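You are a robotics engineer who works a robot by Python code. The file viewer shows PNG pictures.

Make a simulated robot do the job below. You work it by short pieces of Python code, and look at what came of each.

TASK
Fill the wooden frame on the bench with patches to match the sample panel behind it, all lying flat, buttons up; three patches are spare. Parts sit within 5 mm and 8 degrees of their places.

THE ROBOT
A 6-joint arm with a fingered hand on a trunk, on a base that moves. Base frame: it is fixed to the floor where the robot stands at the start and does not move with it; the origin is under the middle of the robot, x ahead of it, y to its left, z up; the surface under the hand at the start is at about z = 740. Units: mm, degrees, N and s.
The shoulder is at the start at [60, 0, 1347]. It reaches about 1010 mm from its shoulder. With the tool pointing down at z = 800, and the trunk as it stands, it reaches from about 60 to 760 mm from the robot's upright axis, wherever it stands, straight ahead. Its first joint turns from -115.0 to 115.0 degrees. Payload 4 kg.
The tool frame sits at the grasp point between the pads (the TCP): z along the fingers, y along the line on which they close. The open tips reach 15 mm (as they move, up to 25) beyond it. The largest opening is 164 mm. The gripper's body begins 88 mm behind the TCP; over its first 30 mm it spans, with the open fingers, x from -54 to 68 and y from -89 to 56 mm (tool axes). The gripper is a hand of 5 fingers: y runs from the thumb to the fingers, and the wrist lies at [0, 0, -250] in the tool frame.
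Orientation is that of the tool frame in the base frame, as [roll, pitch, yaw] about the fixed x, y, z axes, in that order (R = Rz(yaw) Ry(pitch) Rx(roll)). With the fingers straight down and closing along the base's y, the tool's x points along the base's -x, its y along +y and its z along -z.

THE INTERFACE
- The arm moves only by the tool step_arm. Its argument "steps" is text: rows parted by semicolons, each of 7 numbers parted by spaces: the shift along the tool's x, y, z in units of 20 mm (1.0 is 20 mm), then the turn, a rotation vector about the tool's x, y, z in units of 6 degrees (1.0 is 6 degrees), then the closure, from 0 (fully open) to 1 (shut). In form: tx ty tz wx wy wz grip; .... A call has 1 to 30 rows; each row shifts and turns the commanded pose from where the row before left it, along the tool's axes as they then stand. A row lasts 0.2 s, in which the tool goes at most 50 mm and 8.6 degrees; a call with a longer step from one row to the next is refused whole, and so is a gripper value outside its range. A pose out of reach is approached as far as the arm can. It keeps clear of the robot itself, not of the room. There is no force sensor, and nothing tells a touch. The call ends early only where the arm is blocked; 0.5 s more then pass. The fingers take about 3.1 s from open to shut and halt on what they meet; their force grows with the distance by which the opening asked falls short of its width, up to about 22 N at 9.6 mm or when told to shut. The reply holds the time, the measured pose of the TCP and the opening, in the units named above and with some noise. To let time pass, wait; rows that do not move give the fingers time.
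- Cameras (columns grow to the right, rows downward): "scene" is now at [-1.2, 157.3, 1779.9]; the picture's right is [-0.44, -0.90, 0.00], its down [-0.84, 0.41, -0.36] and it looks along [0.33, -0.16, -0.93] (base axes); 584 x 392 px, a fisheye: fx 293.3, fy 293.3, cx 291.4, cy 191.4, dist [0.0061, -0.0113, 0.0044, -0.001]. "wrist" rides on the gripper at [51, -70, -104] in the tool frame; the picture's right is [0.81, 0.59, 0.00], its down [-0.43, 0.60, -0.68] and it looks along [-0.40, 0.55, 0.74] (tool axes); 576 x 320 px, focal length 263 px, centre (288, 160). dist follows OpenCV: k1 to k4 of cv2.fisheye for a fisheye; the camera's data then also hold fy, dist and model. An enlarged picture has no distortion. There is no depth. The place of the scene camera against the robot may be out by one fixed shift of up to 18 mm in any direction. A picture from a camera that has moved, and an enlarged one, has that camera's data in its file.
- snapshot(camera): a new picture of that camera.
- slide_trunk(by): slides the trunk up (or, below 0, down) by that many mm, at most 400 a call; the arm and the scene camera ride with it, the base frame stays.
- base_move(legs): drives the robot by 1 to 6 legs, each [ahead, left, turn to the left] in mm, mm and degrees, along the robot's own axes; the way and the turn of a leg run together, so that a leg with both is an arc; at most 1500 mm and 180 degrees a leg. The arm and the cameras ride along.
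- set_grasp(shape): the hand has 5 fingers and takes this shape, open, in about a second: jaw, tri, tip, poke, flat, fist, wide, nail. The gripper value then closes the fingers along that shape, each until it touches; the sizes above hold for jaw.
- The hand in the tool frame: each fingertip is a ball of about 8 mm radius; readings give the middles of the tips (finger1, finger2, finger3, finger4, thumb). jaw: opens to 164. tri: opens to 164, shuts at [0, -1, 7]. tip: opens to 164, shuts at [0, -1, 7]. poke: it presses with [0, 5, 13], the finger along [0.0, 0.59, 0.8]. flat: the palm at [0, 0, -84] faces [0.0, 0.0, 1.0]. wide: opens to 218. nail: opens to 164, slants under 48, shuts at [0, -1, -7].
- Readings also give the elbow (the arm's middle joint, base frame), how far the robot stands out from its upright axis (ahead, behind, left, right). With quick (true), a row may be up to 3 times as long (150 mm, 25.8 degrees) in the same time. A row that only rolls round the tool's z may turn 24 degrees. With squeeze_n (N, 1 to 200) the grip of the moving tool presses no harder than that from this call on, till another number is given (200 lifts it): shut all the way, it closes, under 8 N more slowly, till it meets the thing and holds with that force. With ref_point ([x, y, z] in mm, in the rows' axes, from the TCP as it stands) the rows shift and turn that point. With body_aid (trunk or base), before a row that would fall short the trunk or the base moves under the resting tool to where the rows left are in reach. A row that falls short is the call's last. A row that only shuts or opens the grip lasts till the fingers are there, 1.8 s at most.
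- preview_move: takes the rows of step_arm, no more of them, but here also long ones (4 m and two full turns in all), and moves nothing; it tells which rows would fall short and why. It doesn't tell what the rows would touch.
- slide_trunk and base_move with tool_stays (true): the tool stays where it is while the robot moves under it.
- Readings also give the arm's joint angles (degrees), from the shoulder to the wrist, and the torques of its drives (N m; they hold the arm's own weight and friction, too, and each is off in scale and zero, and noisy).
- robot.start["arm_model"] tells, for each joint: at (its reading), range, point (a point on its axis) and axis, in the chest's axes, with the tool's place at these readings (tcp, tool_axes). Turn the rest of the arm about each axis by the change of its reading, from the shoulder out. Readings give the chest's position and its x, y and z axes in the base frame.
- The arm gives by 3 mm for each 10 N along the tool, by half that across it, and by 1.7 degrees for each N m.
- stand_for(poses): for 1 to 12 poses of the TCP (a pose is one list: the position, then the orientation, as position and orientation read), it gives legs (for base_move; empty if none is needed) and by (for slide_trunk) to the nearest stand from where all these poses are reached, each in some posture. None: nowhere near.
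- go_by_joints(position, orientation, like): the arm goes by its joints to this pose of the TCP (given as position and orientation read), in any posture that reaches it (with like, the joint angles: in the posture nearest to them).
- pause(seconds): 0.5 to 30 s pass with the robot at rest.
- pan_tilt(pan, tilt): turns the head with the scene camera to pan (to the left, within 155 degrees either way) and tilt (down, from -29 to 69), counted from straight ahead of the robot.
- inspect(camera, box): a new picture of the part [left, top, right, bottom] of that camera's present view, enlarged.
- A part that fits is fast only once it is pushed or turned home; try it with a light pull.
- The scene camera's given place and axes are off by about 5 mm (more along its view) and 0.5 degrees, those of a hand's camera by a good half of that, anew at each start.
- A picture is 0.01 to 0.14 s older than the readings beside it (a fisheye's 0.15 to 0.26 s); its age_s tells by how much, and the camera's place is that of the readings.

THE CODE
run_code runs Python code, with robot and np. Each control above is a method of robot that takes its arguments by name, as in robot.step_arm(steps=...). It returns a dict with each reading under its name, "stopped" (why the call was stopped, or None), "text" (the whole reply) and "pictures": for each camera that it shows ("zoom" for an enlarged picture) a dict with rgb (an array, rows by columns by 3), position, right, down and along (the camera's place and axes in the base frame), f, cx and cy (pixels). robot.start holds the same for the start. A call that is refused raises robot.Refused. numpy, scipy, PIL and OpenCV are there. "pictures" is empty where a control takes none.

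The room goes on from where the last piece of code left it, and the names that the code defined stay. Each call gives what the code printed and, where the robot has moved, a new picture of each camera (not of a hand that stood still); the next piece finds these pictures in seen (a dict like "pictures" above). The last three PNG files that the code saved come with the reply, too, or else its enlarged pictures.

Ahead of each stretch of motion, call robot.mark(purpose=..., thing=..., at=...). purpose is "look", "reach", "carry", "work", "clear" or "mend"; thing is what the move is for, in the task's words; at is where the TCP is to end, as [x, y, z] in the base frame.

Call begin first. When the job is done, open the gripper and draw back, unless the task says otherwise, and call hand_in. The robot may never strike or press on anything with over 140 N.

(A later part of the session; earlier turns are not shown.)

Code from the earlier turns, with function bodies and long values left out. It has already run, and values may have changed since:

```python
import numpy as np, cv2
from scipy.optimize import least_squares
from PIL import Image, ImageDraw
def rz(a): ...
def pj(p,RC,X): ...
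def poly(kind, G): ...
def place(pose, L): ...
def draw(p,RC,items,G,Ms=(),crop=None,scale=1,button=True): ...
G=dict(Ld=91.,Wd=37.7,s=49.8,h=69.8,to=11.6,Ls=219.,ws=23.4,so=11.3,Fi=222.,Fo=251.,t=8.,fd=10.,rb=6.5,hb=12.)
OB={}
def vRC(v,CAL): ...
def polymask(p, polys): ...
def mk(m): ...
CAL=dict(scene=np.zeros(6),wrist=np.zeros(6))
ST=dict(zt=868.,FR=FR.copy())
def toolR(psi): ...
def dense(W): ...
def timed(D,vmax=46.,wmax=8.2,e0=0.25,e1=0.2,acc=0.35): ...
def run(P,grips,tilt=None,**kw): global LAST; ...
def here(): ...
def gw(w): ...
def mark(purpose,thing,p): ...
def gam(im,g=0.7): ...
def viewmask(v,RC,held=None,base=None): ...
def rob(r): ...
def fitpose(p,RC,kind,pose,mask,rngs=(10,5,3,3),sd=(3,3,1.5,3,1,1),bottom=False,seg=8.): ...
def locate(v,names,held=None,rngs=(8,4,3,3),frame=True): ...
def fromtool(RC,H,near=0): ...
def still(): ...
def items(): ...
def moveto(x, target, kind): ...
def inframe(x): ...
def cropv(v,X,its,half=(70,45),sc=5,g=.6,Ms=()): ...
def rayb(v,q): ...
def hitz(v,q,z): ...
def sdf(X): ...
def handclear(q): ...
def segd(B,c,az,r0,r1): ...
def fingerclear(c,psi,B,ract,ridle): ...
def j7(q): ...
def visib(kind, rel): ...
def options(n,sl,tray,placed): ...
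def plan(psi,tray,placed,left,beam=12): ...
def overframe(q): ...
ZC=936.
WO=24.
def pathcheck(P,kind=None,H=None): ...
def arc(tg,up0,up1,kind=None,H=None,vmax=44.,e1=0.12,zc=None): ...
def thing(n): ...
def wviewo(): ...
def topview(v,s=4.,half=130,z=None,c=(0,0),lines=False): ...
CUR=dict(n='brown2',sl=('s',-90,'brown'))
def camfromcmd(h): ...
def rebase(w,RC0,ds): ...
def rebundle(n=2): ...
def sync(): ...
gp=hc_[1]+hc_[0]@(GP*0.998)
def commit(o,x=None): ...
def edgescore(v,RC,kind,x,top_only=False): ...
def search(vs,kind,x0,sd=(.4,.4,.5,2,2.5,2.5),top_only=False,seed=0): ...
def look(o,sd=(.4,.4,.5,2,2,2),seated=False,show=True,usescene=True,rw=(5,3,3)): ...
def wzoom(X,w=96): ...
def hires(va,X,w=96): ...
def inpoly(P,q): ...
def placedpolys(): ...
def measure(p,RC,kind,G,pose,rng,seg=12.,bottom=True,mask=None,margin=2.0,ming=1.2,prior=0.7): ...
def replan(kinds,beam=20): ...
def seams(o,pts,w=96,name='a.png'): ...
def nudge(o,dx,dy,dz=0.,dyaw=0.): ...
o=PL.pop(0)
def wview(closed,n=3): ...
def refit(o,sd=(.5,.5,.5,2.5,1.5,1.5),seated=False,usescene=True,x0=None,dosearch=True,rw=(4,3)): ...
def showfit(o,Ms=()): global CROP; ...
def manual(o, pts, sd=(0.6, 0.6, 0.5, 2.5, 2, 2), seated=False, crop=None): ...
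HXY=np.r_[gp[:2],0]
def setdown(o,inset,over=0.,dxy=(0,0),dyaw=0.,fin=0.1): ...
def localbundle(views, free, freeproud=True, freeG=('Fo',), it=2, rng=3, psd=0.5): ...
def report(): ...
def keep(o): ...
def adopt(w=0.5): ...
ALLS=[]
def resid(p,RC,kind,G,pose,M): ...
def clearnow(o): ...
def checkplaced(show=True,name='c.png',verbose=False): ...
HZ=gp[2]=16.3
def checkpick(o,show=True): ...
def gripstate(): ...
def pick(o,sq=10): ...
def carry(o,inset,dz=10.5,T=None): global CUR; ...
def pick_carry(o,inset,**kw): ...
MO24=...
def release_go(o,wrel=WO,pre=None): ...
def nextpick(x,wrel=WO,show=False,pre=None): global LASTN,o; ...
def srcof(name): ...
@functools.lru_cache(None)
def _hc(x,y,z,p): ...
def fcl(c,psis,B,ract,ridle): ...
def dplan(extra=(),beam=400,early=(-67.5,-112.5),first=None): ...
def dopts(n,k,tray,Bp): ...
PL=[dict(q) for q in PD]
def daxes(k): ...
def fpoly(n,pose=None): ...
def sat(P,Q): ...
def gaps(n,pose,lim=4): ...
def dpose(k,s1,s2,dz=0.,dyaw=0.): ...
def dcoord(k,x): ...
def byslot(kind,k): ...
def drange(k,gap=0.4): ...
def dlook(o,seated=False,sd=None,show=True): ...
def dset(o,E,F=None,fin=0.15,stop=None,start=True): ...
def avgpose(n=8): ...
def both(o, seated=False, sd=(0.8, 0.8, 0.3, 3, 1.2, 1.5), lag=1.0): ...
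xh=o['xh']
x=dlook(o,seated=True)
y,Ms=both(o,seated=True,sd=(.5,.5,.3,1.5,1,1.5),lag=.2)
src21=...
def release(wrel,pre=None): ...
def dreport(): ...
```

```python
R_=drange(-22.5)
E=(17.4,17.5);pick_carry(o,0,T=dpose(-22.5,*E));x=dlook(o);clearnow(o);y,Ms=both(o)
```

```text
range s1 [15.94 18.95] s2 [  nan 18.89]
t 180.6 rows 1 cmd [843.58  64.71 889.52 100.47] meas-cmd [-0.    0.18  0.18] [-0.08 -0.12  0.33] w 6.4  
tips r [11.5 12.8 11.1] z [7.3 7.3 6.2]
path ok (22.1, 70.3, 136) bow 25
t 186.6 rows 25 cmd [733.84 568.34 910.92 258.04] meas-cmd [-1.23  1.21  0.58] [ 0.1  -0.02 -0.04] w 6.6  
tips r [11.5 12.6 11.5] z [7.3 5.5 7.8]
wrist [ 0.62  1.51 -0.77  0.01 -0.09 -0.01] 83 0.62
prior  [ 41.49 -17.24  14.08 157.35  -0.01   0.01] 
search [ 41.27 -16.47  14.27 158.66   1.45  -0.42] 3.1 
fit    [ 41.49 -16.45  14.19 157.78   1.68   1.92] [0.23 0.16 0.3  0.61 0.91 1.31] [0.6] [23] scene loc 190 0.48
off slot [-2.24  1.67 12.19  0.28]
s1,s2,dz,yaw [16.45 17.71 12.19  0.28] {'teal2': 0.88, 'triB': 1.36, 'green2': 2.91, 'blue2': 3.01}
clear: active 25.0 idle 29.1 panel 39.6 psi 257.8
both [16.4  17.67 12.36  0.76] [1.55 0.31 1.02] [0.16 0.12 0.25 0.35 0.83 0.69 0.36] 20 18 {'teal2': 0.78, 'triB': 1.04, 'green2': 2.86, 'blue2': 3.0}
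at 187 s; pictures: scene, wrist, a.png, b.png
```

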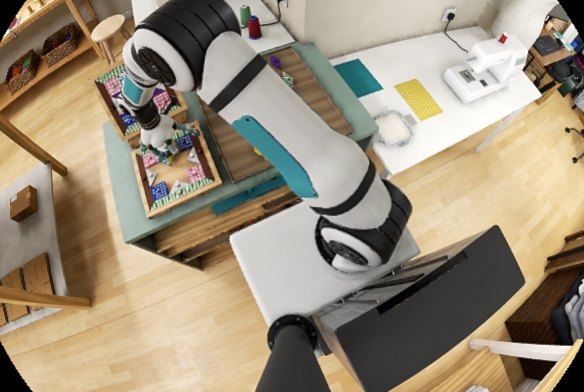

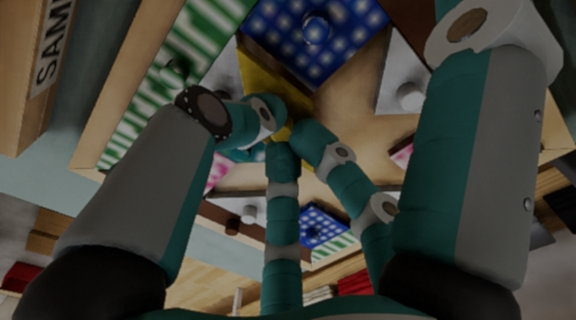

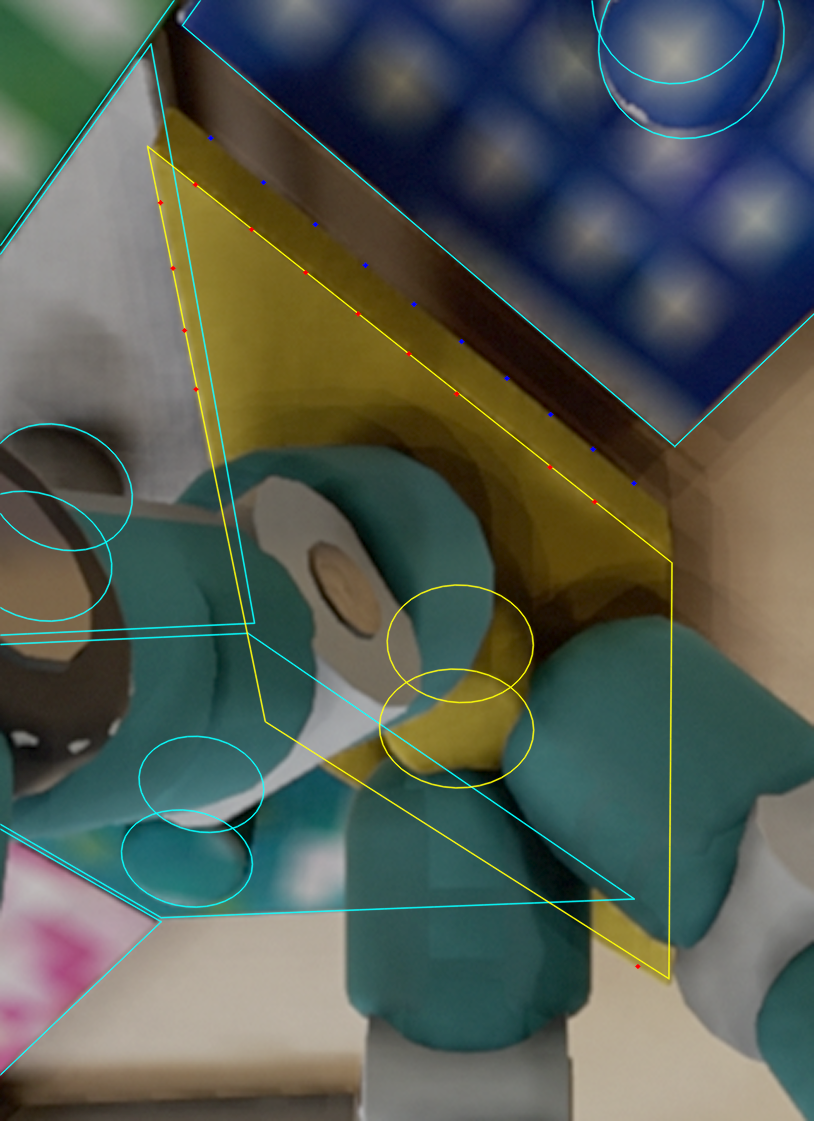

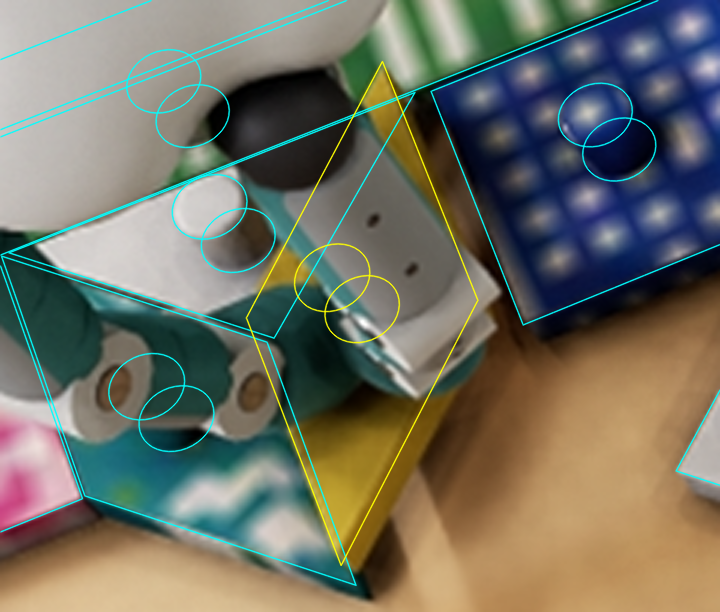

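```python
o['xh']=(x+y)/2
dset(o,(17.5,17.5),(17.9,18.85),fin=0.3)
x=dlook(o,seated=True);y,Ms=both(o,seated=True,sd=(.5,.5,.3,1.5,1,1.5),lag=.2);print(gripstate())
```

```text
t 188.0 rows 7 cmd [736.96 566.88 898.94 257.52] meas-cmd [-2.08 -0.33  1.86] [0.04 0.2  0.08] w 6.7  
wrist [ 1.02  1.22 -0.51 -0.03 -0.    0.03] 79 0.6
prior  [ 44.1  -18.29   1.89 157.29   1.75   1.84] 
search [ 43.98 -18.08   1.99 157.44   0.72  -0.38] 4.5 
fit    [ 44.14 -18.52   1.86 157.22   1.34   2.34] [0.24 0.17 0.24 0.52 0.9  1.32] [0.39] [14] scene loc 191 0.49
off slot [ 0.41 -0.4  -0.14 -0.28]
s1,s2,dz,yaw [18.52 18.12 -0.14 -0.28] {'green2': 0.42, 'blue2': 0.61, 'triB': 1.27, 'teal2': 2.91}
both [18.5  18.23  0.12 -0.45] [1.19 2.03 0.09] [0.18 0.12 0.26 0.39 0.76 0.98 0.19] 13 11 {'green2': 0.34, 'blue2': 0.51, 'triB': 1.14, 'teal2': 2.77}
(array([11.5      , 12.6245792, 11.501739 ]), array([7.3, 5.5, 7.8]))
at 188 s; pictures: scene, wrist, a.png, b.png
```

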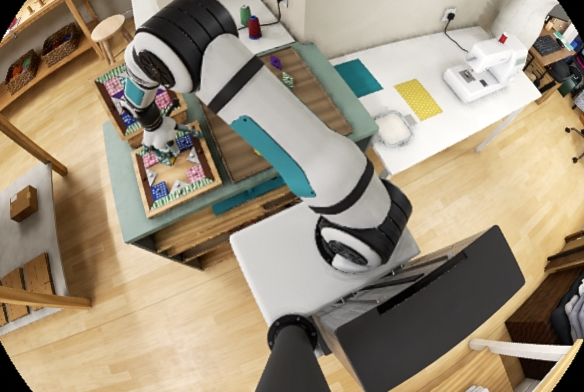

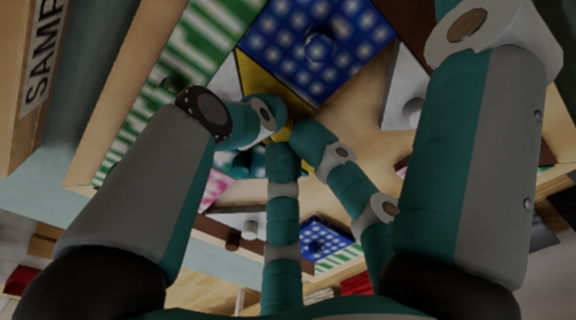

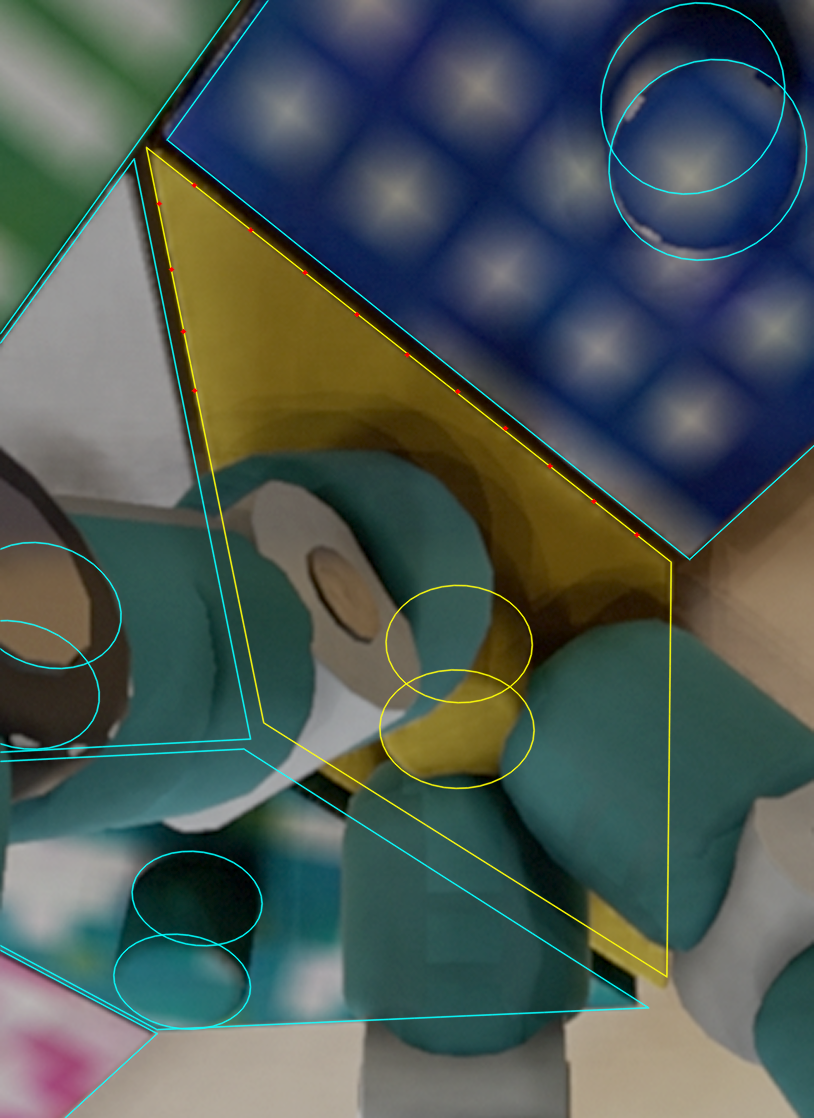

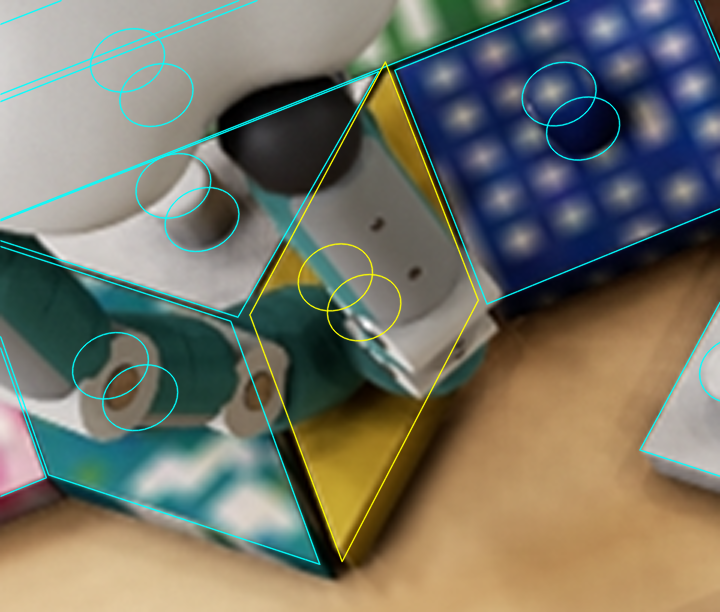

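```python
src22='''
def release(wrel,pre=None):
    h=here();rows=[];g=[];up=float(np.clip(0.7-(inframe(CUR['xh'])[2]-ST['proud']),0,0.45));h=h+[0,0,up,0]
    if pre is not None: h=h+np.r_[rz(ST['FR'][3])@[pre[0],pre[1],0],0];rows+=[h,h];g+=[1.,1.]
    mark('clear',thing(CUR['n']),h+[0,0,14,0]);n=2 if up>0 and pre is None else 1;run(rows+[h]*n,g+[gw(wrel)]*n);print('released',gripstate()[0].round(1),gripstate()[1])
def shifted(x,dx,dy):
    x=x.copy();x[:2]+=(rz(ST['FR'][3])@[dx,dy,0])[:2];return x
'''
open('tk22.py','w').write(src22);exec(src22)
nextpick(shifted((x+y)/2,.1,.55),wrel=22,show=True,pre=(0.2,0.85));dreport()
```

```text
NEXT purple1 ('d', 67.5, 'purple')
t 189.9 rows 3 cmd [737.16 567.73 899.39 257.52] meas-cmd [-0.65 -0.37  1.21] [0.04 0.2  0.08] w 23.1  
released [20.  18.4 18.8] [6.9 7.1 5.4]
Traceback (most recent call last):
  File "code103", line 10, in <module>
    nextpick(shifted((x+y)/2,.1,.55),wrel=22,show=True,pre=(0.2,0.85));dreport()
    ~~~~~~~~^^^^^^^^^^^^^^^^^^^^^^^^^^^^^^^^^^^^^^^^^^^^^^^^^^^^^^^^^^
RuntimeError: no clear path (-11.2, 99.0, 136)
at 190 s; pictures: scene, wrist
```

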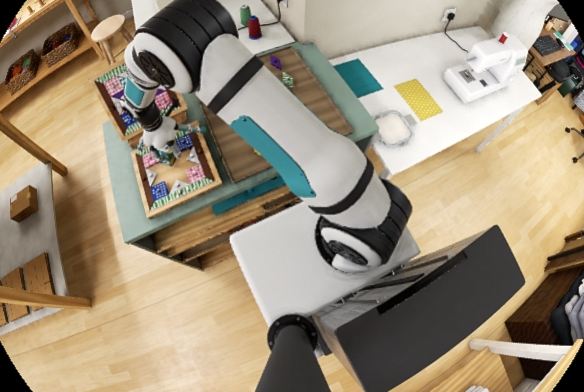

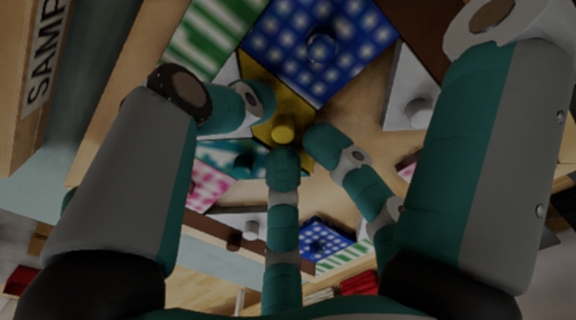

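```python
src23='''
def arc(tg,up0,up1,kind=None,H=None,vmax=44.,e1=0.12,zc=None):
    h=here();zc=zc or ZC;C=[]
    d=(tg-h)[:2];L=np.linalg.norm(d);nn=np.array([d[1],-d[0]])/L;nn*=-np.sign(nn[0])
    for du in (0,25,50,75,100,130):
        for f in ((0.5,) if du==0 else (0.5,0.35,0.65)):
            for df in ((0,) if du==0 else (0,-.2,.2)):
                W=[[*h,0],[h[0],h[1],zc,h[3],zc-h[2]-up0,70]]
                if du:
                    m=h+(tg-h)*f;W.append([*(m[:2]+nn*du),zc,h[3]+(tg[3]-h[3])*(f+df),120])
                W+=[[tg[0],tg[1],zc,tg[3],70,zc-tg[2]-up1],[*tg,0]]
                P=timed(dense(W),vmax=vmax,e0=0.22,e1=e1,acc=0.3)
                if len(P)>29: continue
                c=pathcheck(P,kind,H);lim=min(20,handclear(h)-1,handclear(tg)-1)
                if c[0]>=lim and c[1]>=18 and c[2]<168: C.append((len(P)+du/50+abs(df)-0.03*min(c[0],35),c,du,P))
        if C: break
    if not C: raise RuntimeError('no clear path %s'%(c,))
    _,c,du,P=min(C,key=lambda t:t[0]);print('path ok',c,'bow',du);return P
def go_next(wrel=WO):
    b=OB[o['n']]['pose'];tg=np.array([b[0],b[1],b[2]+HZ,o['pk']]);tg[:2]-=(toolR(o['pk'])@HXY)[:2];tg[2]-=0.25
    P=arc(tg,14,16);return tg,P
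'''
open('tk23.py','w').write(src23);exec(src23)
tg,P=go_next();print(P.round(0));print([round(handclear(q)) for q in P])
```

```text
path ok (21.3, 99.0, 141) bow 130
[[737. 568. 909. 258.]
 [739. 558. 927. 257.]
 [745. 523. 935. 254.]
 [752. 480. 936. 251.]
 [760. 437. 936. 248.]
 [773. 395. 936. 244.]
 [797. 359. 936. 241.]
 [835. 338. 936. 237.]
 [878. 337. 936. 234.]
 [921. 339. 931. 232.]
 [946. 340. 913. 231.]
 [947. 340. 895. 231.]
 [947. 340. 890. 231.]]
[41, 47, 45, 38, 34, 27, 31, 56, 65, 69, 72, 70, 70]
at 190 s; pictures: none, as the robot has not moved
```

```python
src24='''
def afterrelease(n,show=True):
    v=wviewo();v['mask0']=polymask(v['p'],MO24);RC,k,rms=locate(v,[m for m in still() if m!=n],rngs=(8,5,3,3))
    x,M,sd,r2=fitpose(v['p'],RC,OB[n]['kind'],OB[n]['pose'],v['mask'],rngs=(4,3),sd=(.6,.6,.02,.8,.02,.02),seg=5)
    print('released',n,dcoord(OB[n]['sl'][1],x).round(2),'kept',dcoord(OB[n]['sl'][1],OB[n]['pose']).round(2),len(M),round(r2,2),sd[[0,1,3]].round(2),'loc',k,round(rms,2))
    if len(M)>=8 and r2<0.7: OB[n]['pose']=np.r_[x[:2],OB[n]['pose'][2],x[3]]
    if show:
        P=poly(OB[n]['kind'],G);q=pj(v['p'],RC,place(x,np.column_stack([P,np.zeros(len(P))])));lo=np.maximum(q.min(0)-80,0).astype(int);hi=q.max(0)+80
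        Image.fromarray(gam(draw(v['p'],RC,items(),G,[M],crop=(*lo,*hi),scale=min(2.4,1000/max(hi-lo))))).save('b.png')
    ALLR.append((n,v));return v
def travel(wrel=WO,show=True):
    tg,P=go_next();mark('reach',thing(o['n']),tg);g=np.full(len(P),gw(WO));g[:3]=gw(wrel);run(P,g)
    checkpick(o,show=show);print('grasp offset',(o['H'][1]-gp).round(2));vs=checkplaced();ALLS.append((vs,None,[n for n in OB if OB[n].get('placed')]));dreport()
def nextpick(x,wrel=WO,show=True,pre=None):
    global o,LASTN
    keep(o);commit(o,x);LASTN=o['n'];release(wrel,pre);afterrelease(LASTN);o=PL.pop(0);print('NEXT',o['n'],o['sl']);travel(wrel,show)
'''
ALLR=[];open('tk24.py','w').write(src24);exec(src24)
afterrelease('yellow2');travel(22)
```

```text
released yellow2 [18.12 18.44 -0.   -0.72] kept [17.96 18.64 -0.   -0.36] 16 0.28 [0.12 0.05 0.11] loc 96 0.63
path ok (21.3, 99.0, 141) bow 130
t 192.9 rows 13 cmd [946.84 339.89 889.52 230.55] meas-cmd [-0.04 -0.32  0.18] [-0.08  0.06  0.25] w 24.3  
located [-0.36  0.05  0.41  0.05  0.17 -0.14] 43 0.44 true-cmd [-0.07  0.23 -0.34] | patch moved [0.15 0.23 0.   0.31] 21 | in tool [-0.15 -0.07 15.71]
grasp offset [-0.15 -0.17 -0.59]
   teal2 22.5 off slot [-0.2   0.92 -0.27] vs kept [-0.61 -0.05 -0.03] 32 0.67
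   yellow2 -22.5 off slot [ 0.47 -0.22 -0.76] vs kept [-0.   -0.21 -0.04] 32 0.3
   brown1 90 off slot [-0.19  0.69  0.25] vs kept [0.26 0.64 0.25] 38 0.46
   green2 0 off slot [ 0.8   0.57 -0.32] vs kept [ 0.9   0.23 -0.32] 38 0.83
teal2 22.5 [19.09 17.71 -0.   -0.24] scene [19.04 17.32 -0.   -0.27] {'green2': 0.27, 'pink2': 0.48, 'triB': 0.95, 'yellow2': 2.2}
yellow2 -22.5 [18.12 18.44 -0.   -0.72] scene [18.34 18.29 -0.   -0.76] {'green2': 0.5, 'blue2': 0.69, 'triB': 0.89, 'teal2': 2.2}
at 193 s; pictures: scene, wrist, b.png, a.png, c.png
```

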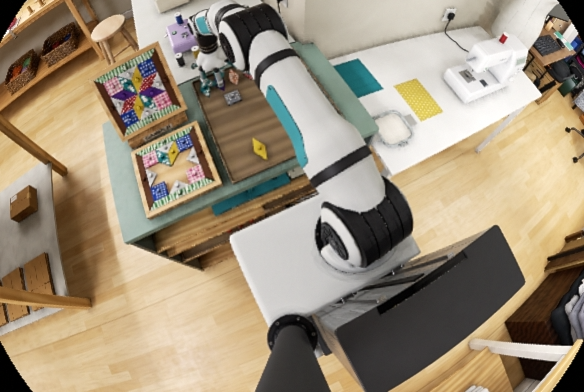

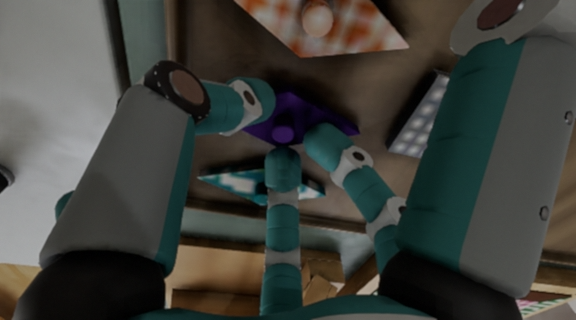

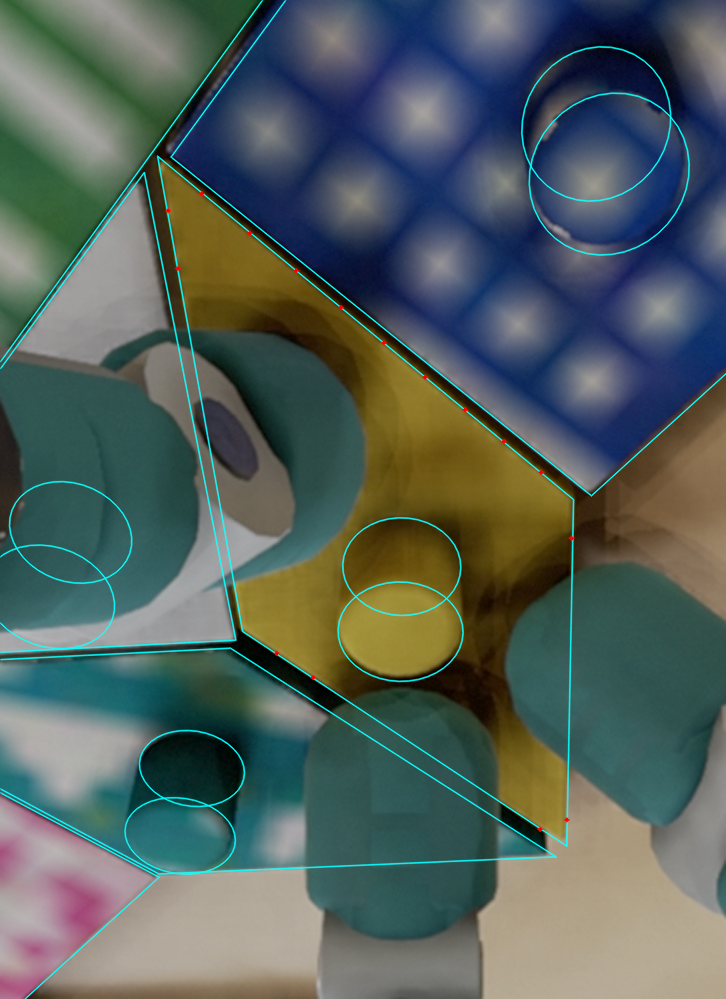

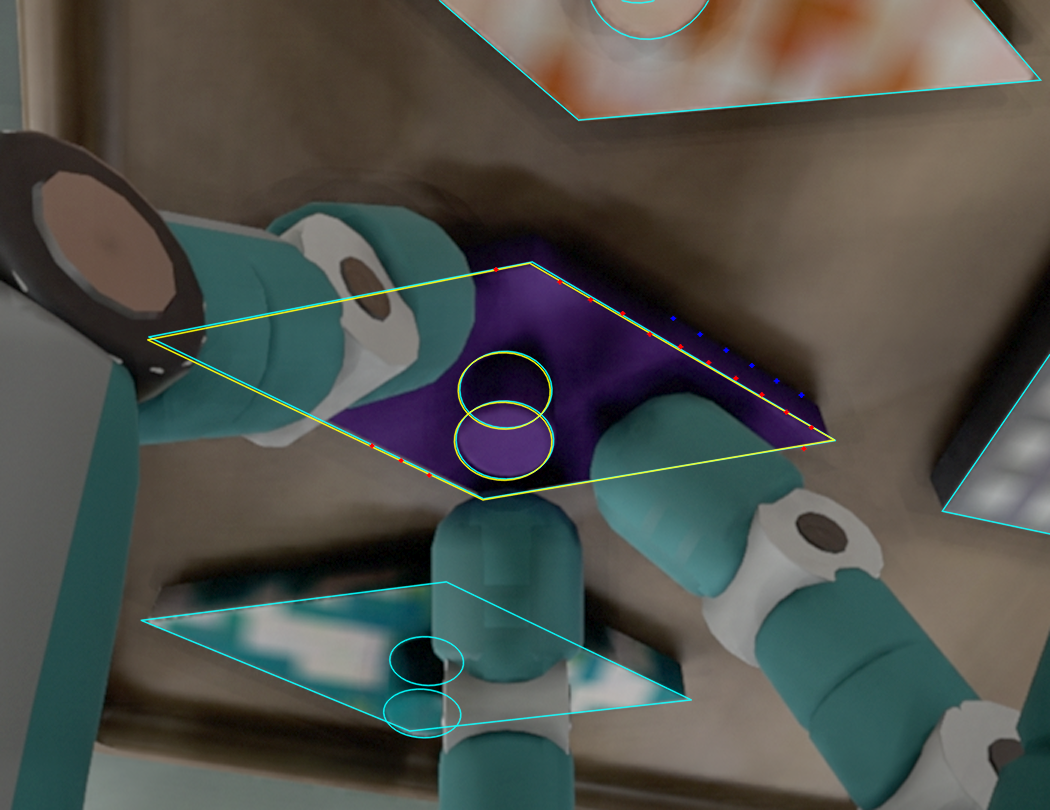

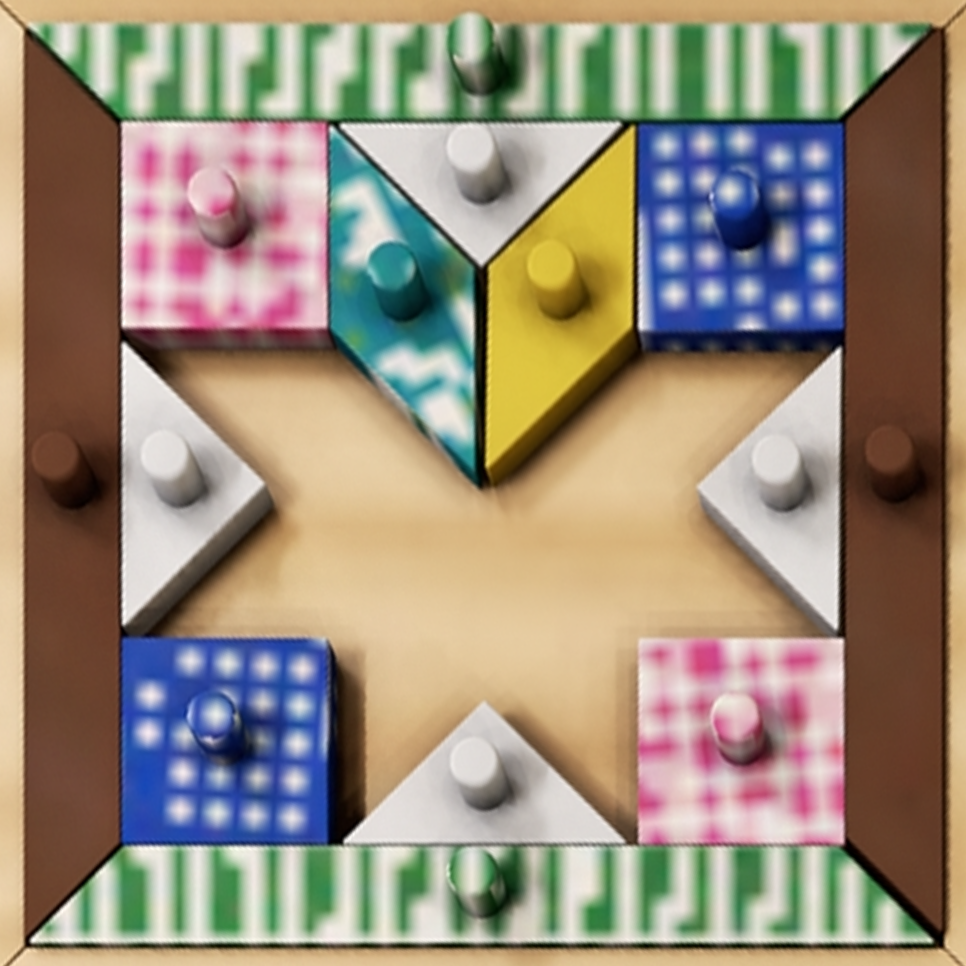

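```python
def refit_in(v,n,held=None,rngs=(3,2.5)):
    v=dict(v);v['d']=v['d'].copy();RC,k,rms=locate(v,[m for m in still() if m!=n and m not in (held or [])],rngs=(3,3))
    x,M,sd,r2=fitpose(v['p'],RC,OB[n]['kind'],OB[n]['pose'],v['mask'],rngs=rngs,sd=(.6,.6,.02,.8,.02,.02),seg=5)
    r=resid(v['p'],RC,OB[n]['kind'],G,OB[n]['pose'],M)
    print(n,(dcoord(OB[n]['sl'][1],x) if OB[n]['kind']=='d' else inframe(x[:4])).round(2),[int((M[:,0]==e).sum()) for e in range(4)],round(r2,2),sd[[0,1,3]].round(2));return x,M,RC
x_,M_,RC_=refit_in(ALLR[-1][1],'teal2')
vs=ALLS[-1][0]
x_,M_,RC_=refit_in(vs,'teal2')
q=pj(vs['p'],RC_,OB['teal2']['pose'][:3])[0];hw=110
Image.fromarray(draw(vs['p'],RC_,items(),G,[M_],crop=(q[0]-hw,q[1]-hw*.85,q[0]+hw,q[1]+hw*.85),scale=5)).save('b.png')
drange(67.5)
```

```text
teal2 [19.46 17.23 -0.   -0.23] [4, 1, 3, 5] 0.86 [0.17 0.09 0.23]
teal2 [19.05 17.27 -0.   -0.32] [9, 9, 9, 9] 0.75 [0.17 0.09 0.18]
range s1 [nan 19.] s2 [17.49 18.47]
at 193 s; pictures: b.png
```

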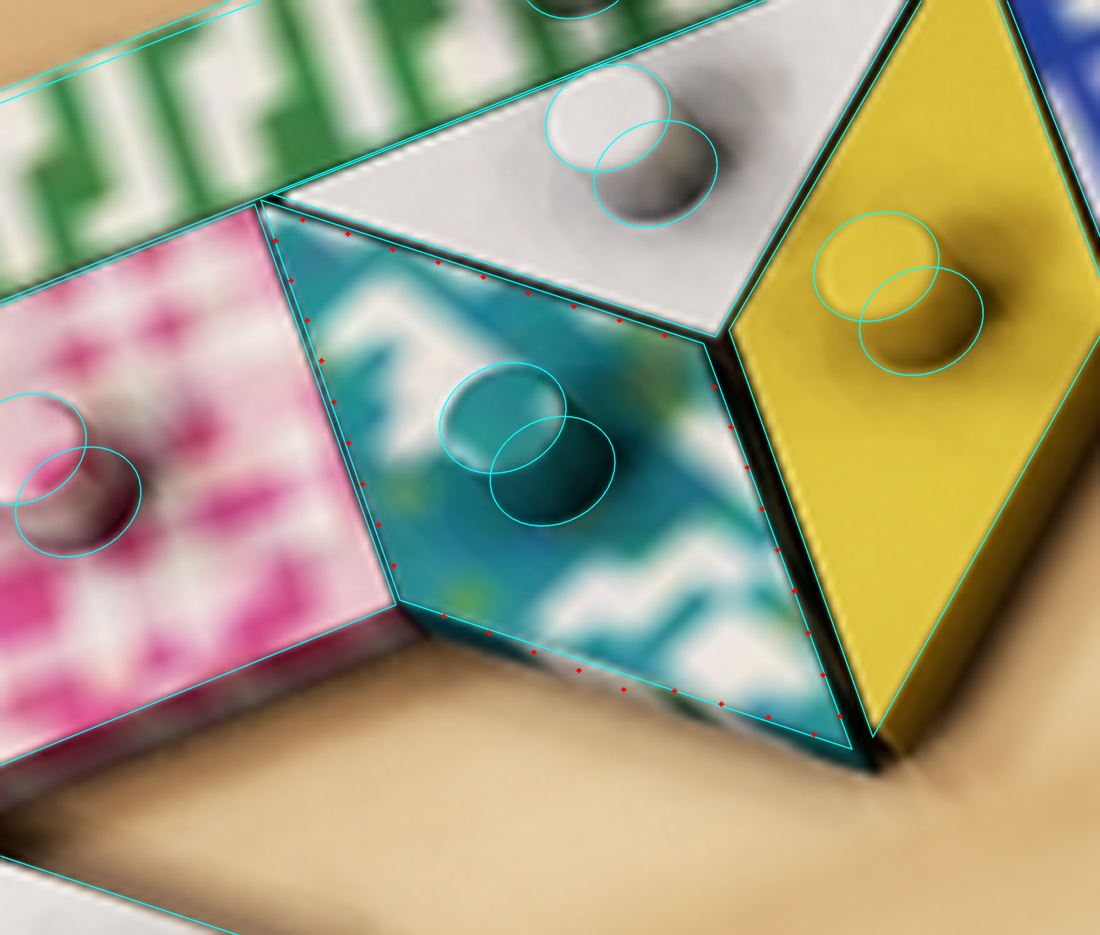

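```python
E=(17.6,18.0);pick_carry(o,0,T=dpose(67.5,*E),dz=10.8);x=dlook(o);clearnow(o);y,Ms=both(o)
```

```text
t 194.6 rows 2 cmd [947.07 339.9  890.12 230.55] meas-cmd [-2.21  0.87  0.18] [-0.06 -0.08  0.25] w 7.8  
tips r [ 9.9  9.7 12.1] z [7.2 5.8 7. ]
path ok (26.5, 23.0, 134) bow 25
t 198.7 rows 20 cmd [708.76 628.63 911.17 113.69] meas-cmd [-0.03 -0.01  0.23] [-0.01 -0.22  0.21] w 8.1  
tips r [10.  11.1 12.1] z [6.3 5.5 7. ]
wrist [-0.64  0.16  0.62 -0.05  0.05 -0.2 ] 69 0.48
prior  [  18.12   42.33   12.53 -112.54    0.12   -0.11] 
search [  17.4    41.65   12.43 -112.99    0.41   -1.27] 3.2 
fit    [  17.36   41.59   12.46 -112.84    0.73   -1.11] [0.19 0.18 0.29 0.47 0.76 0.73] [0.1] [27] scene loc 184 0.47
off slot [-0.75 -2.14 10.46 -0.34]
s1,s2,dz,yaw [17.36 17.13 10.46 -0.34] {'teal2': 0.22, 'pink2': 1.77, 'triA': 1.83, 'yellow2': 2.06, 'brown1': 3.15}
clear: active 21.4 idle 30.7 panel 86.5 psi 114.0
both [17.31 16.96 10.29  0.45] [ 1.59  0.15 -0.72] [0.2  0.19 0.29 0.49 0.76 0.82 0.41] 24 27 {'teal2': -0.45, 'yellow2': 1.34, 'triA': 1.56, 'pink2': 2.07, 'brown1': 3.21}
at 199 s; pictures: scene, wrist, a.png, b.png
```

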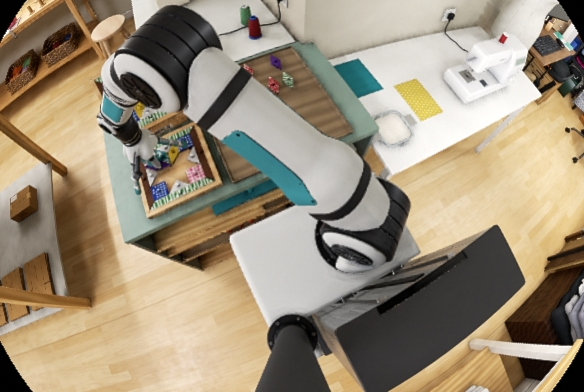

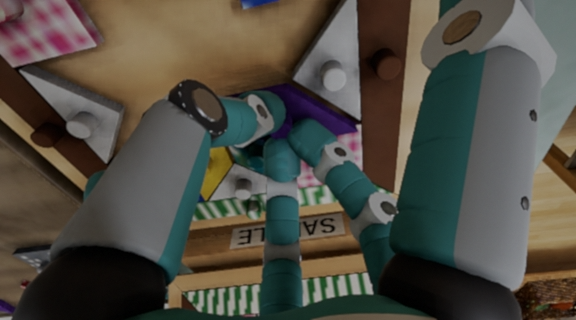

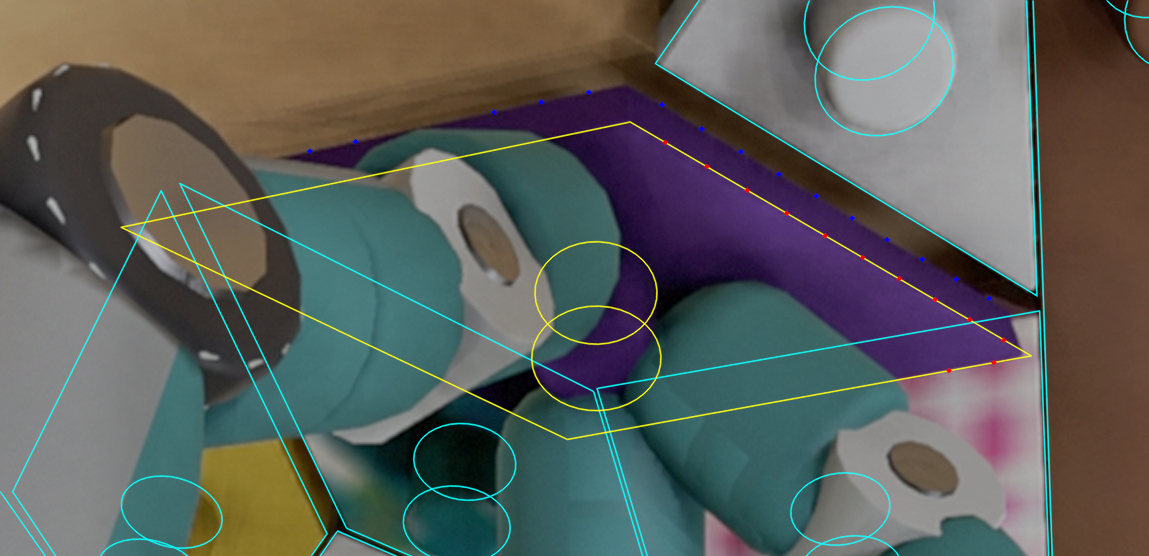

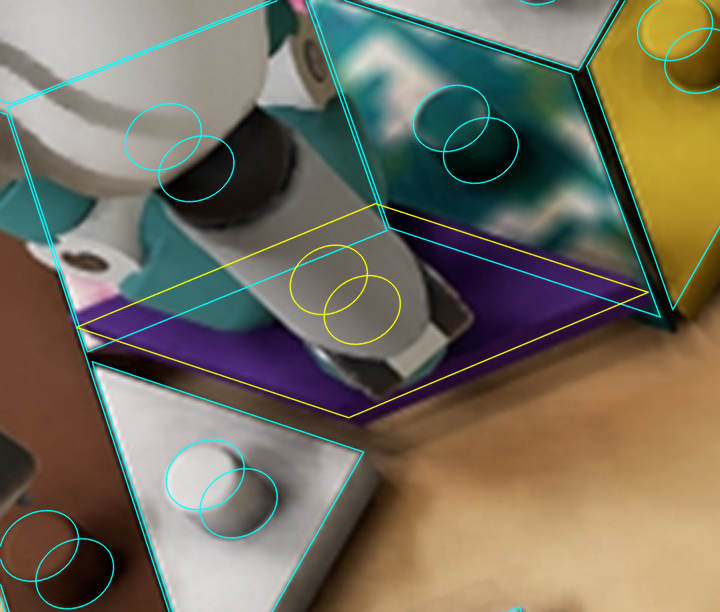

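```python
src25='''
def dgo(o,*S):
    # S: (s1,s2,dz[,yaw]) way points of the held diamond
    k=o['sl'][1];x=o['xh'];rows=[moveto(x,dpose(k,*s),'d') for s in S]
    mark('carry',thing(o['n']),moveto(x,dpose(k,S[-1][0],S[-1][1],0),'d'));r=run(rows+[rows[-1]],1.);OB[o['n']].update(sl=o['sl']);return r
TIGHT=(.35,.35,.25,.6,.6,.8)
'''
open('tk25.py','w').write(src25);exec(src25)
dgo(o,(17.6,18.05,9.6,-.1),(17.6,18.05,8.5,-.1))
x=dlook(o,sd=TIGHT);y,Ms=both(o,sd=TIGHT,lag=.2)
```

```text
t 199.5 rows 3 cmd [708.99 630.18 909.21 113.93] meas-cmd [-0.74 -0.55  0.59] [-0.01 -0.22  0.07] w 8.1  
wrist [-1.6   0.26 -0.09 -0.07  0.03 -0.11] 66 0.47
prior  [  17.03   42.27   11.11 -112.68    0.74   -1.05] 
search [  17.01   42.26   11.09 -112.69    0.7    -1.05] 3.3 
fit    [  16.98   42.19   11.11 -112.61    0.95   -0.97] [0.17 0.13 0.27 0.32 0.52 0.52] [0.14] [28] scene loc 182 0.47
off slot [-1.13 -1.54  9.11 -0.11]
s1,s2,dz,yaw [16.98 17.82  9.11 -0.11] {'teal2': 0.78, 'triA': 1.1, 'pink2': 2.32, 'brown1': 2.48, 'yellow2': 2.59}
both [16.99 17.94  9.23 -0.39] [ 0.53 -1.35 -0.05] [0.15 0.13 0.22 0.3  0.48 0.48 0.18] 24 25 {'triA': 1.01, 'teal2': 1.03, 'pink2': 2.1, 'brown1': 2.39, 'yellow2': 2.91}
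at 200 s; pictures: scene, wrist, a.png, b.png
```

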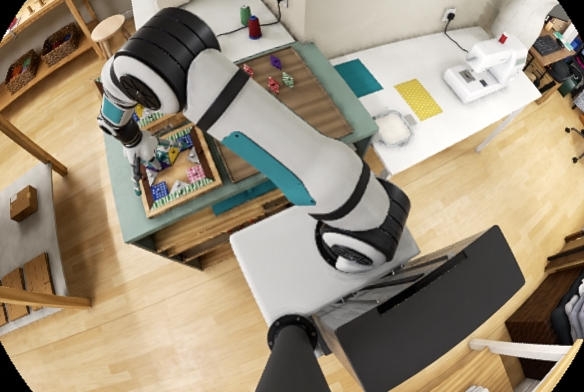

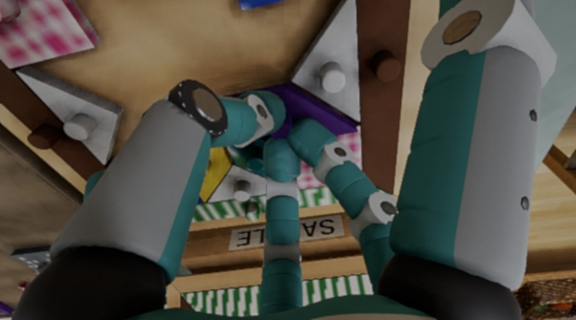

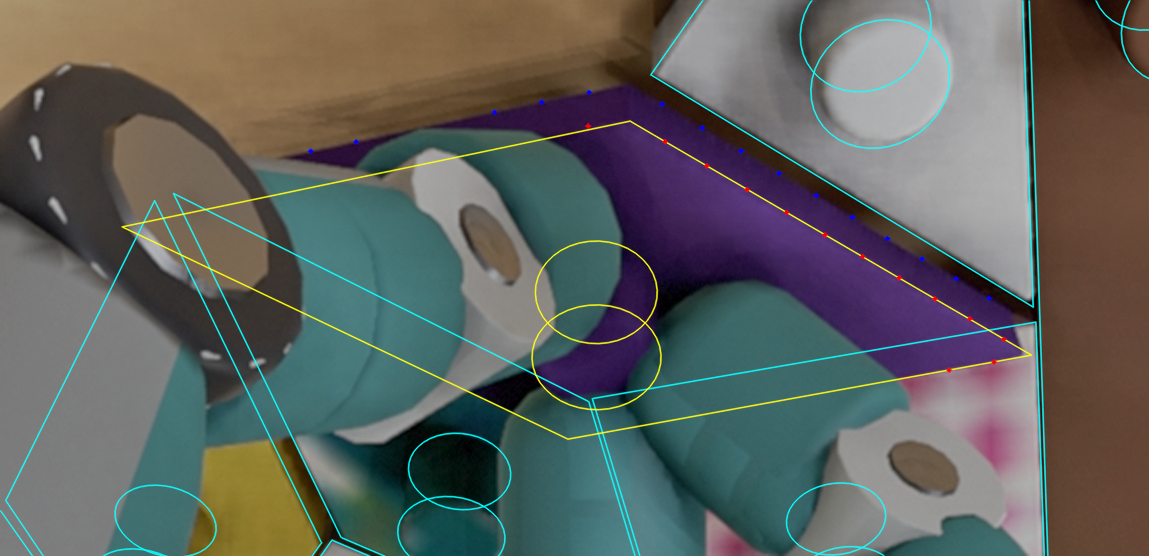

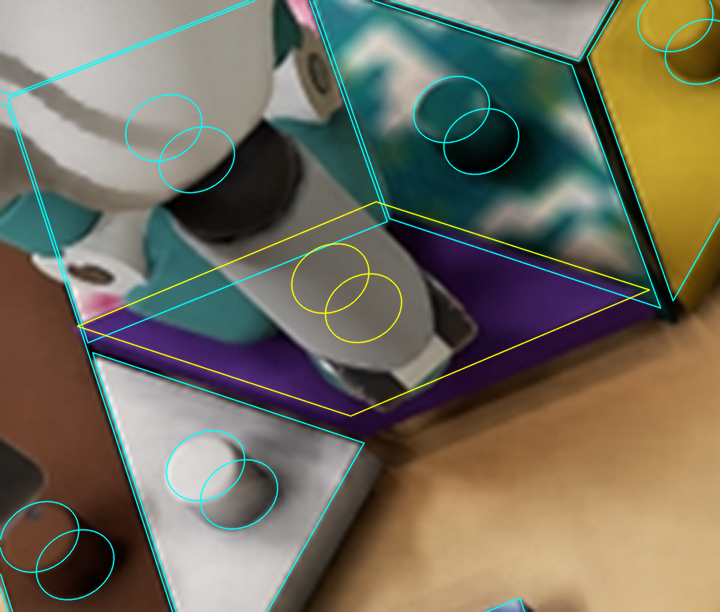

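```python
o['xh']=(x+y)/2
dgo(o,(17.0,17.95,6.6,-.2),(17.0,17.95,4.0,-.2))
x=dlook(o,sd=TIGHT,seated=True);print(gripstate())
```

```text
t 200.2 rows 3 cmd [709.   630.29 904.04 113.97] meas-cmd [-0.6  -0.5   0.96] [-0.01 -0.22 -0.07] w 8.1  
wrist [-1.15  0.17  0.17 -0.06  0.01 -0.1 ] 68 0.51
prior  [  17.15   42.68    5.67 -112.58    0.93   -0.98] 
search [  17.1    42.68    5.72 -112.46    1.03   -0.67] 3.8 
fit    [  17.13   42.7     5.7  -112.42    0.98   -0.64] [0.26 0.18 0.27 0.34 0.69 0.67] [0.17] [13] scene loc 176 0.45
off slot [-0.98 -1.03  3.7   0.08]
s1,s2,dz,yaw [17.13 18.08  3.7   0.08] {'triA': 0.71, 'teal2': 0.91, 'brown1': 1.9, 'pink2': 2.27, 'yellow2': 2.72}
(array([10.04241007, 11.06028933, 12.11032617]), array([6.3, 5.5, 7. ]))
at 200 s; pictures: scene, wrist, a.png, b.png
```

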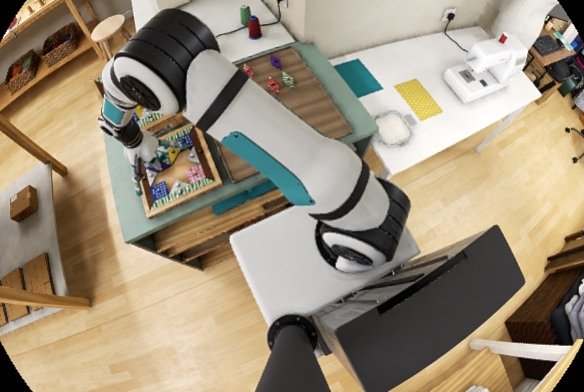

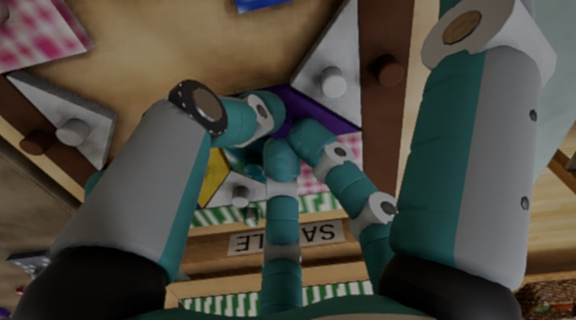

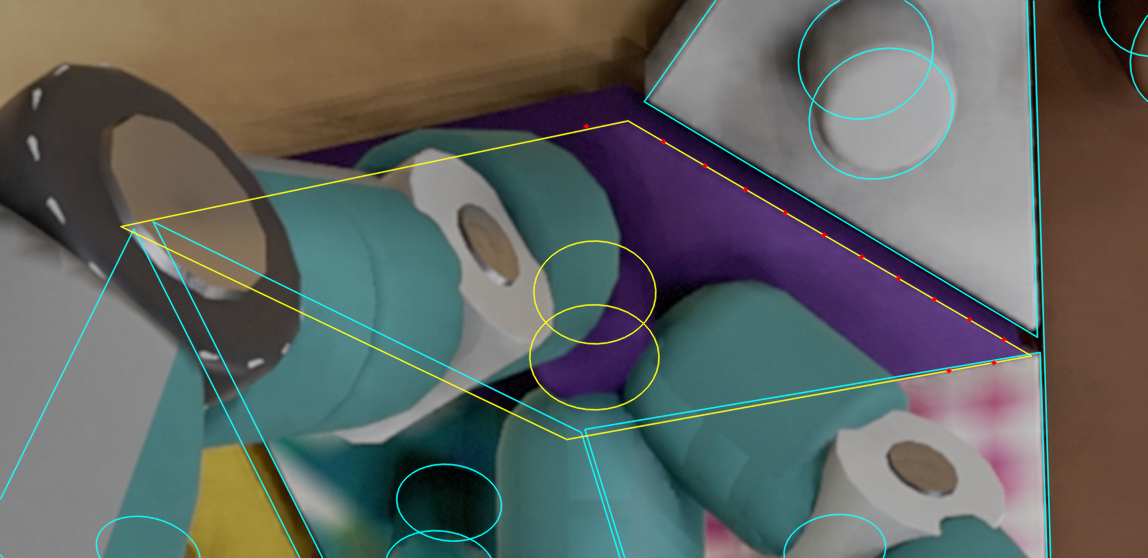

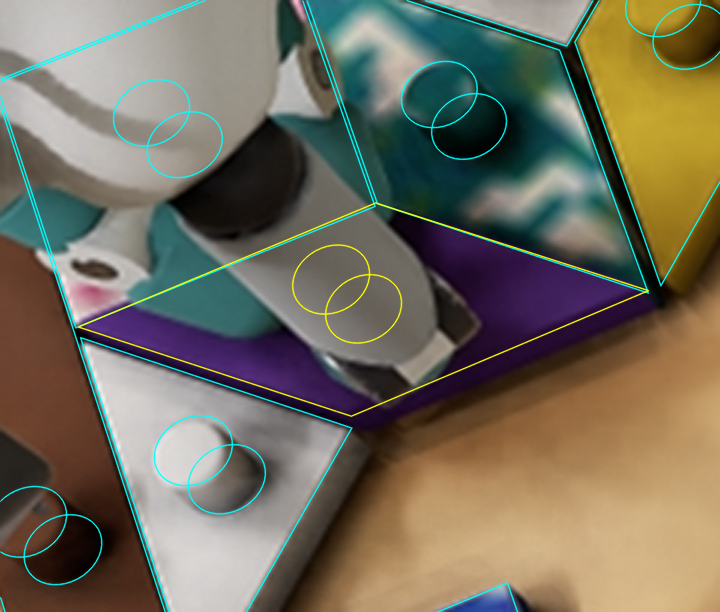

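```python
dgo(o,(18.2,17.95,2.4),(19.15,17.85,1.2),(19.15,17.85,0.25))
x=dlook(o,seated=True);y,Ms=both(o,seated=True,sd=(.5,.5,.3,1.5,1,1.5),lag=.2);print(gripstate())
```

```text
t 201.1 rows 4 cmd [711.02 631.99 900.59 113.9 ] meas-cmd [-0.67  0.33  0.61] [-0.01 -0.22  0.  ] w 8.7  
wrist [-1.53  0.31 -0.35 -0.07  0.03 -0.13] 61 0.52
prior  [  18.86   44.1     2.74 -112.46    1.     -0.65] 
search [  18.91   44.45    2.78 -111.55    1.15    1.31] 4.3 
fit    [  18.68   43.98    2.73 -111.94    1.07   -0.2 ] [0.28 0.21 0.23 0.43 0.91 0.89] [0.17] [13] scene loc 180 0.46
off slot [0.57 0.25 0.73 0.56]
s1,s2,dz,yaw [18.68 17.89  0.73  0.56] {'teal2': 0.37, 'brown1': 0.48, 'triA': 0.56, 'pink2': 0.66, 'yellow2': 2.24}
both [18.65 18.09  0.74 -0.07] [-0.26 -0.75 -0.06] [0.23 0.17 0.26 0.34 0.74 0.6  0.19] 10 19 {'brown1': 0.42, 'pink2': 0.67, 'triA': 0.81, 'teal2': 1.03, 'yellow2': 2.83}
(array([10.04241007, 10.12570985, 12.11032617]), array([6.3, 5.6, 7. ]))
at 201 s; pictures: scene, wrist, a.png, b.png
```

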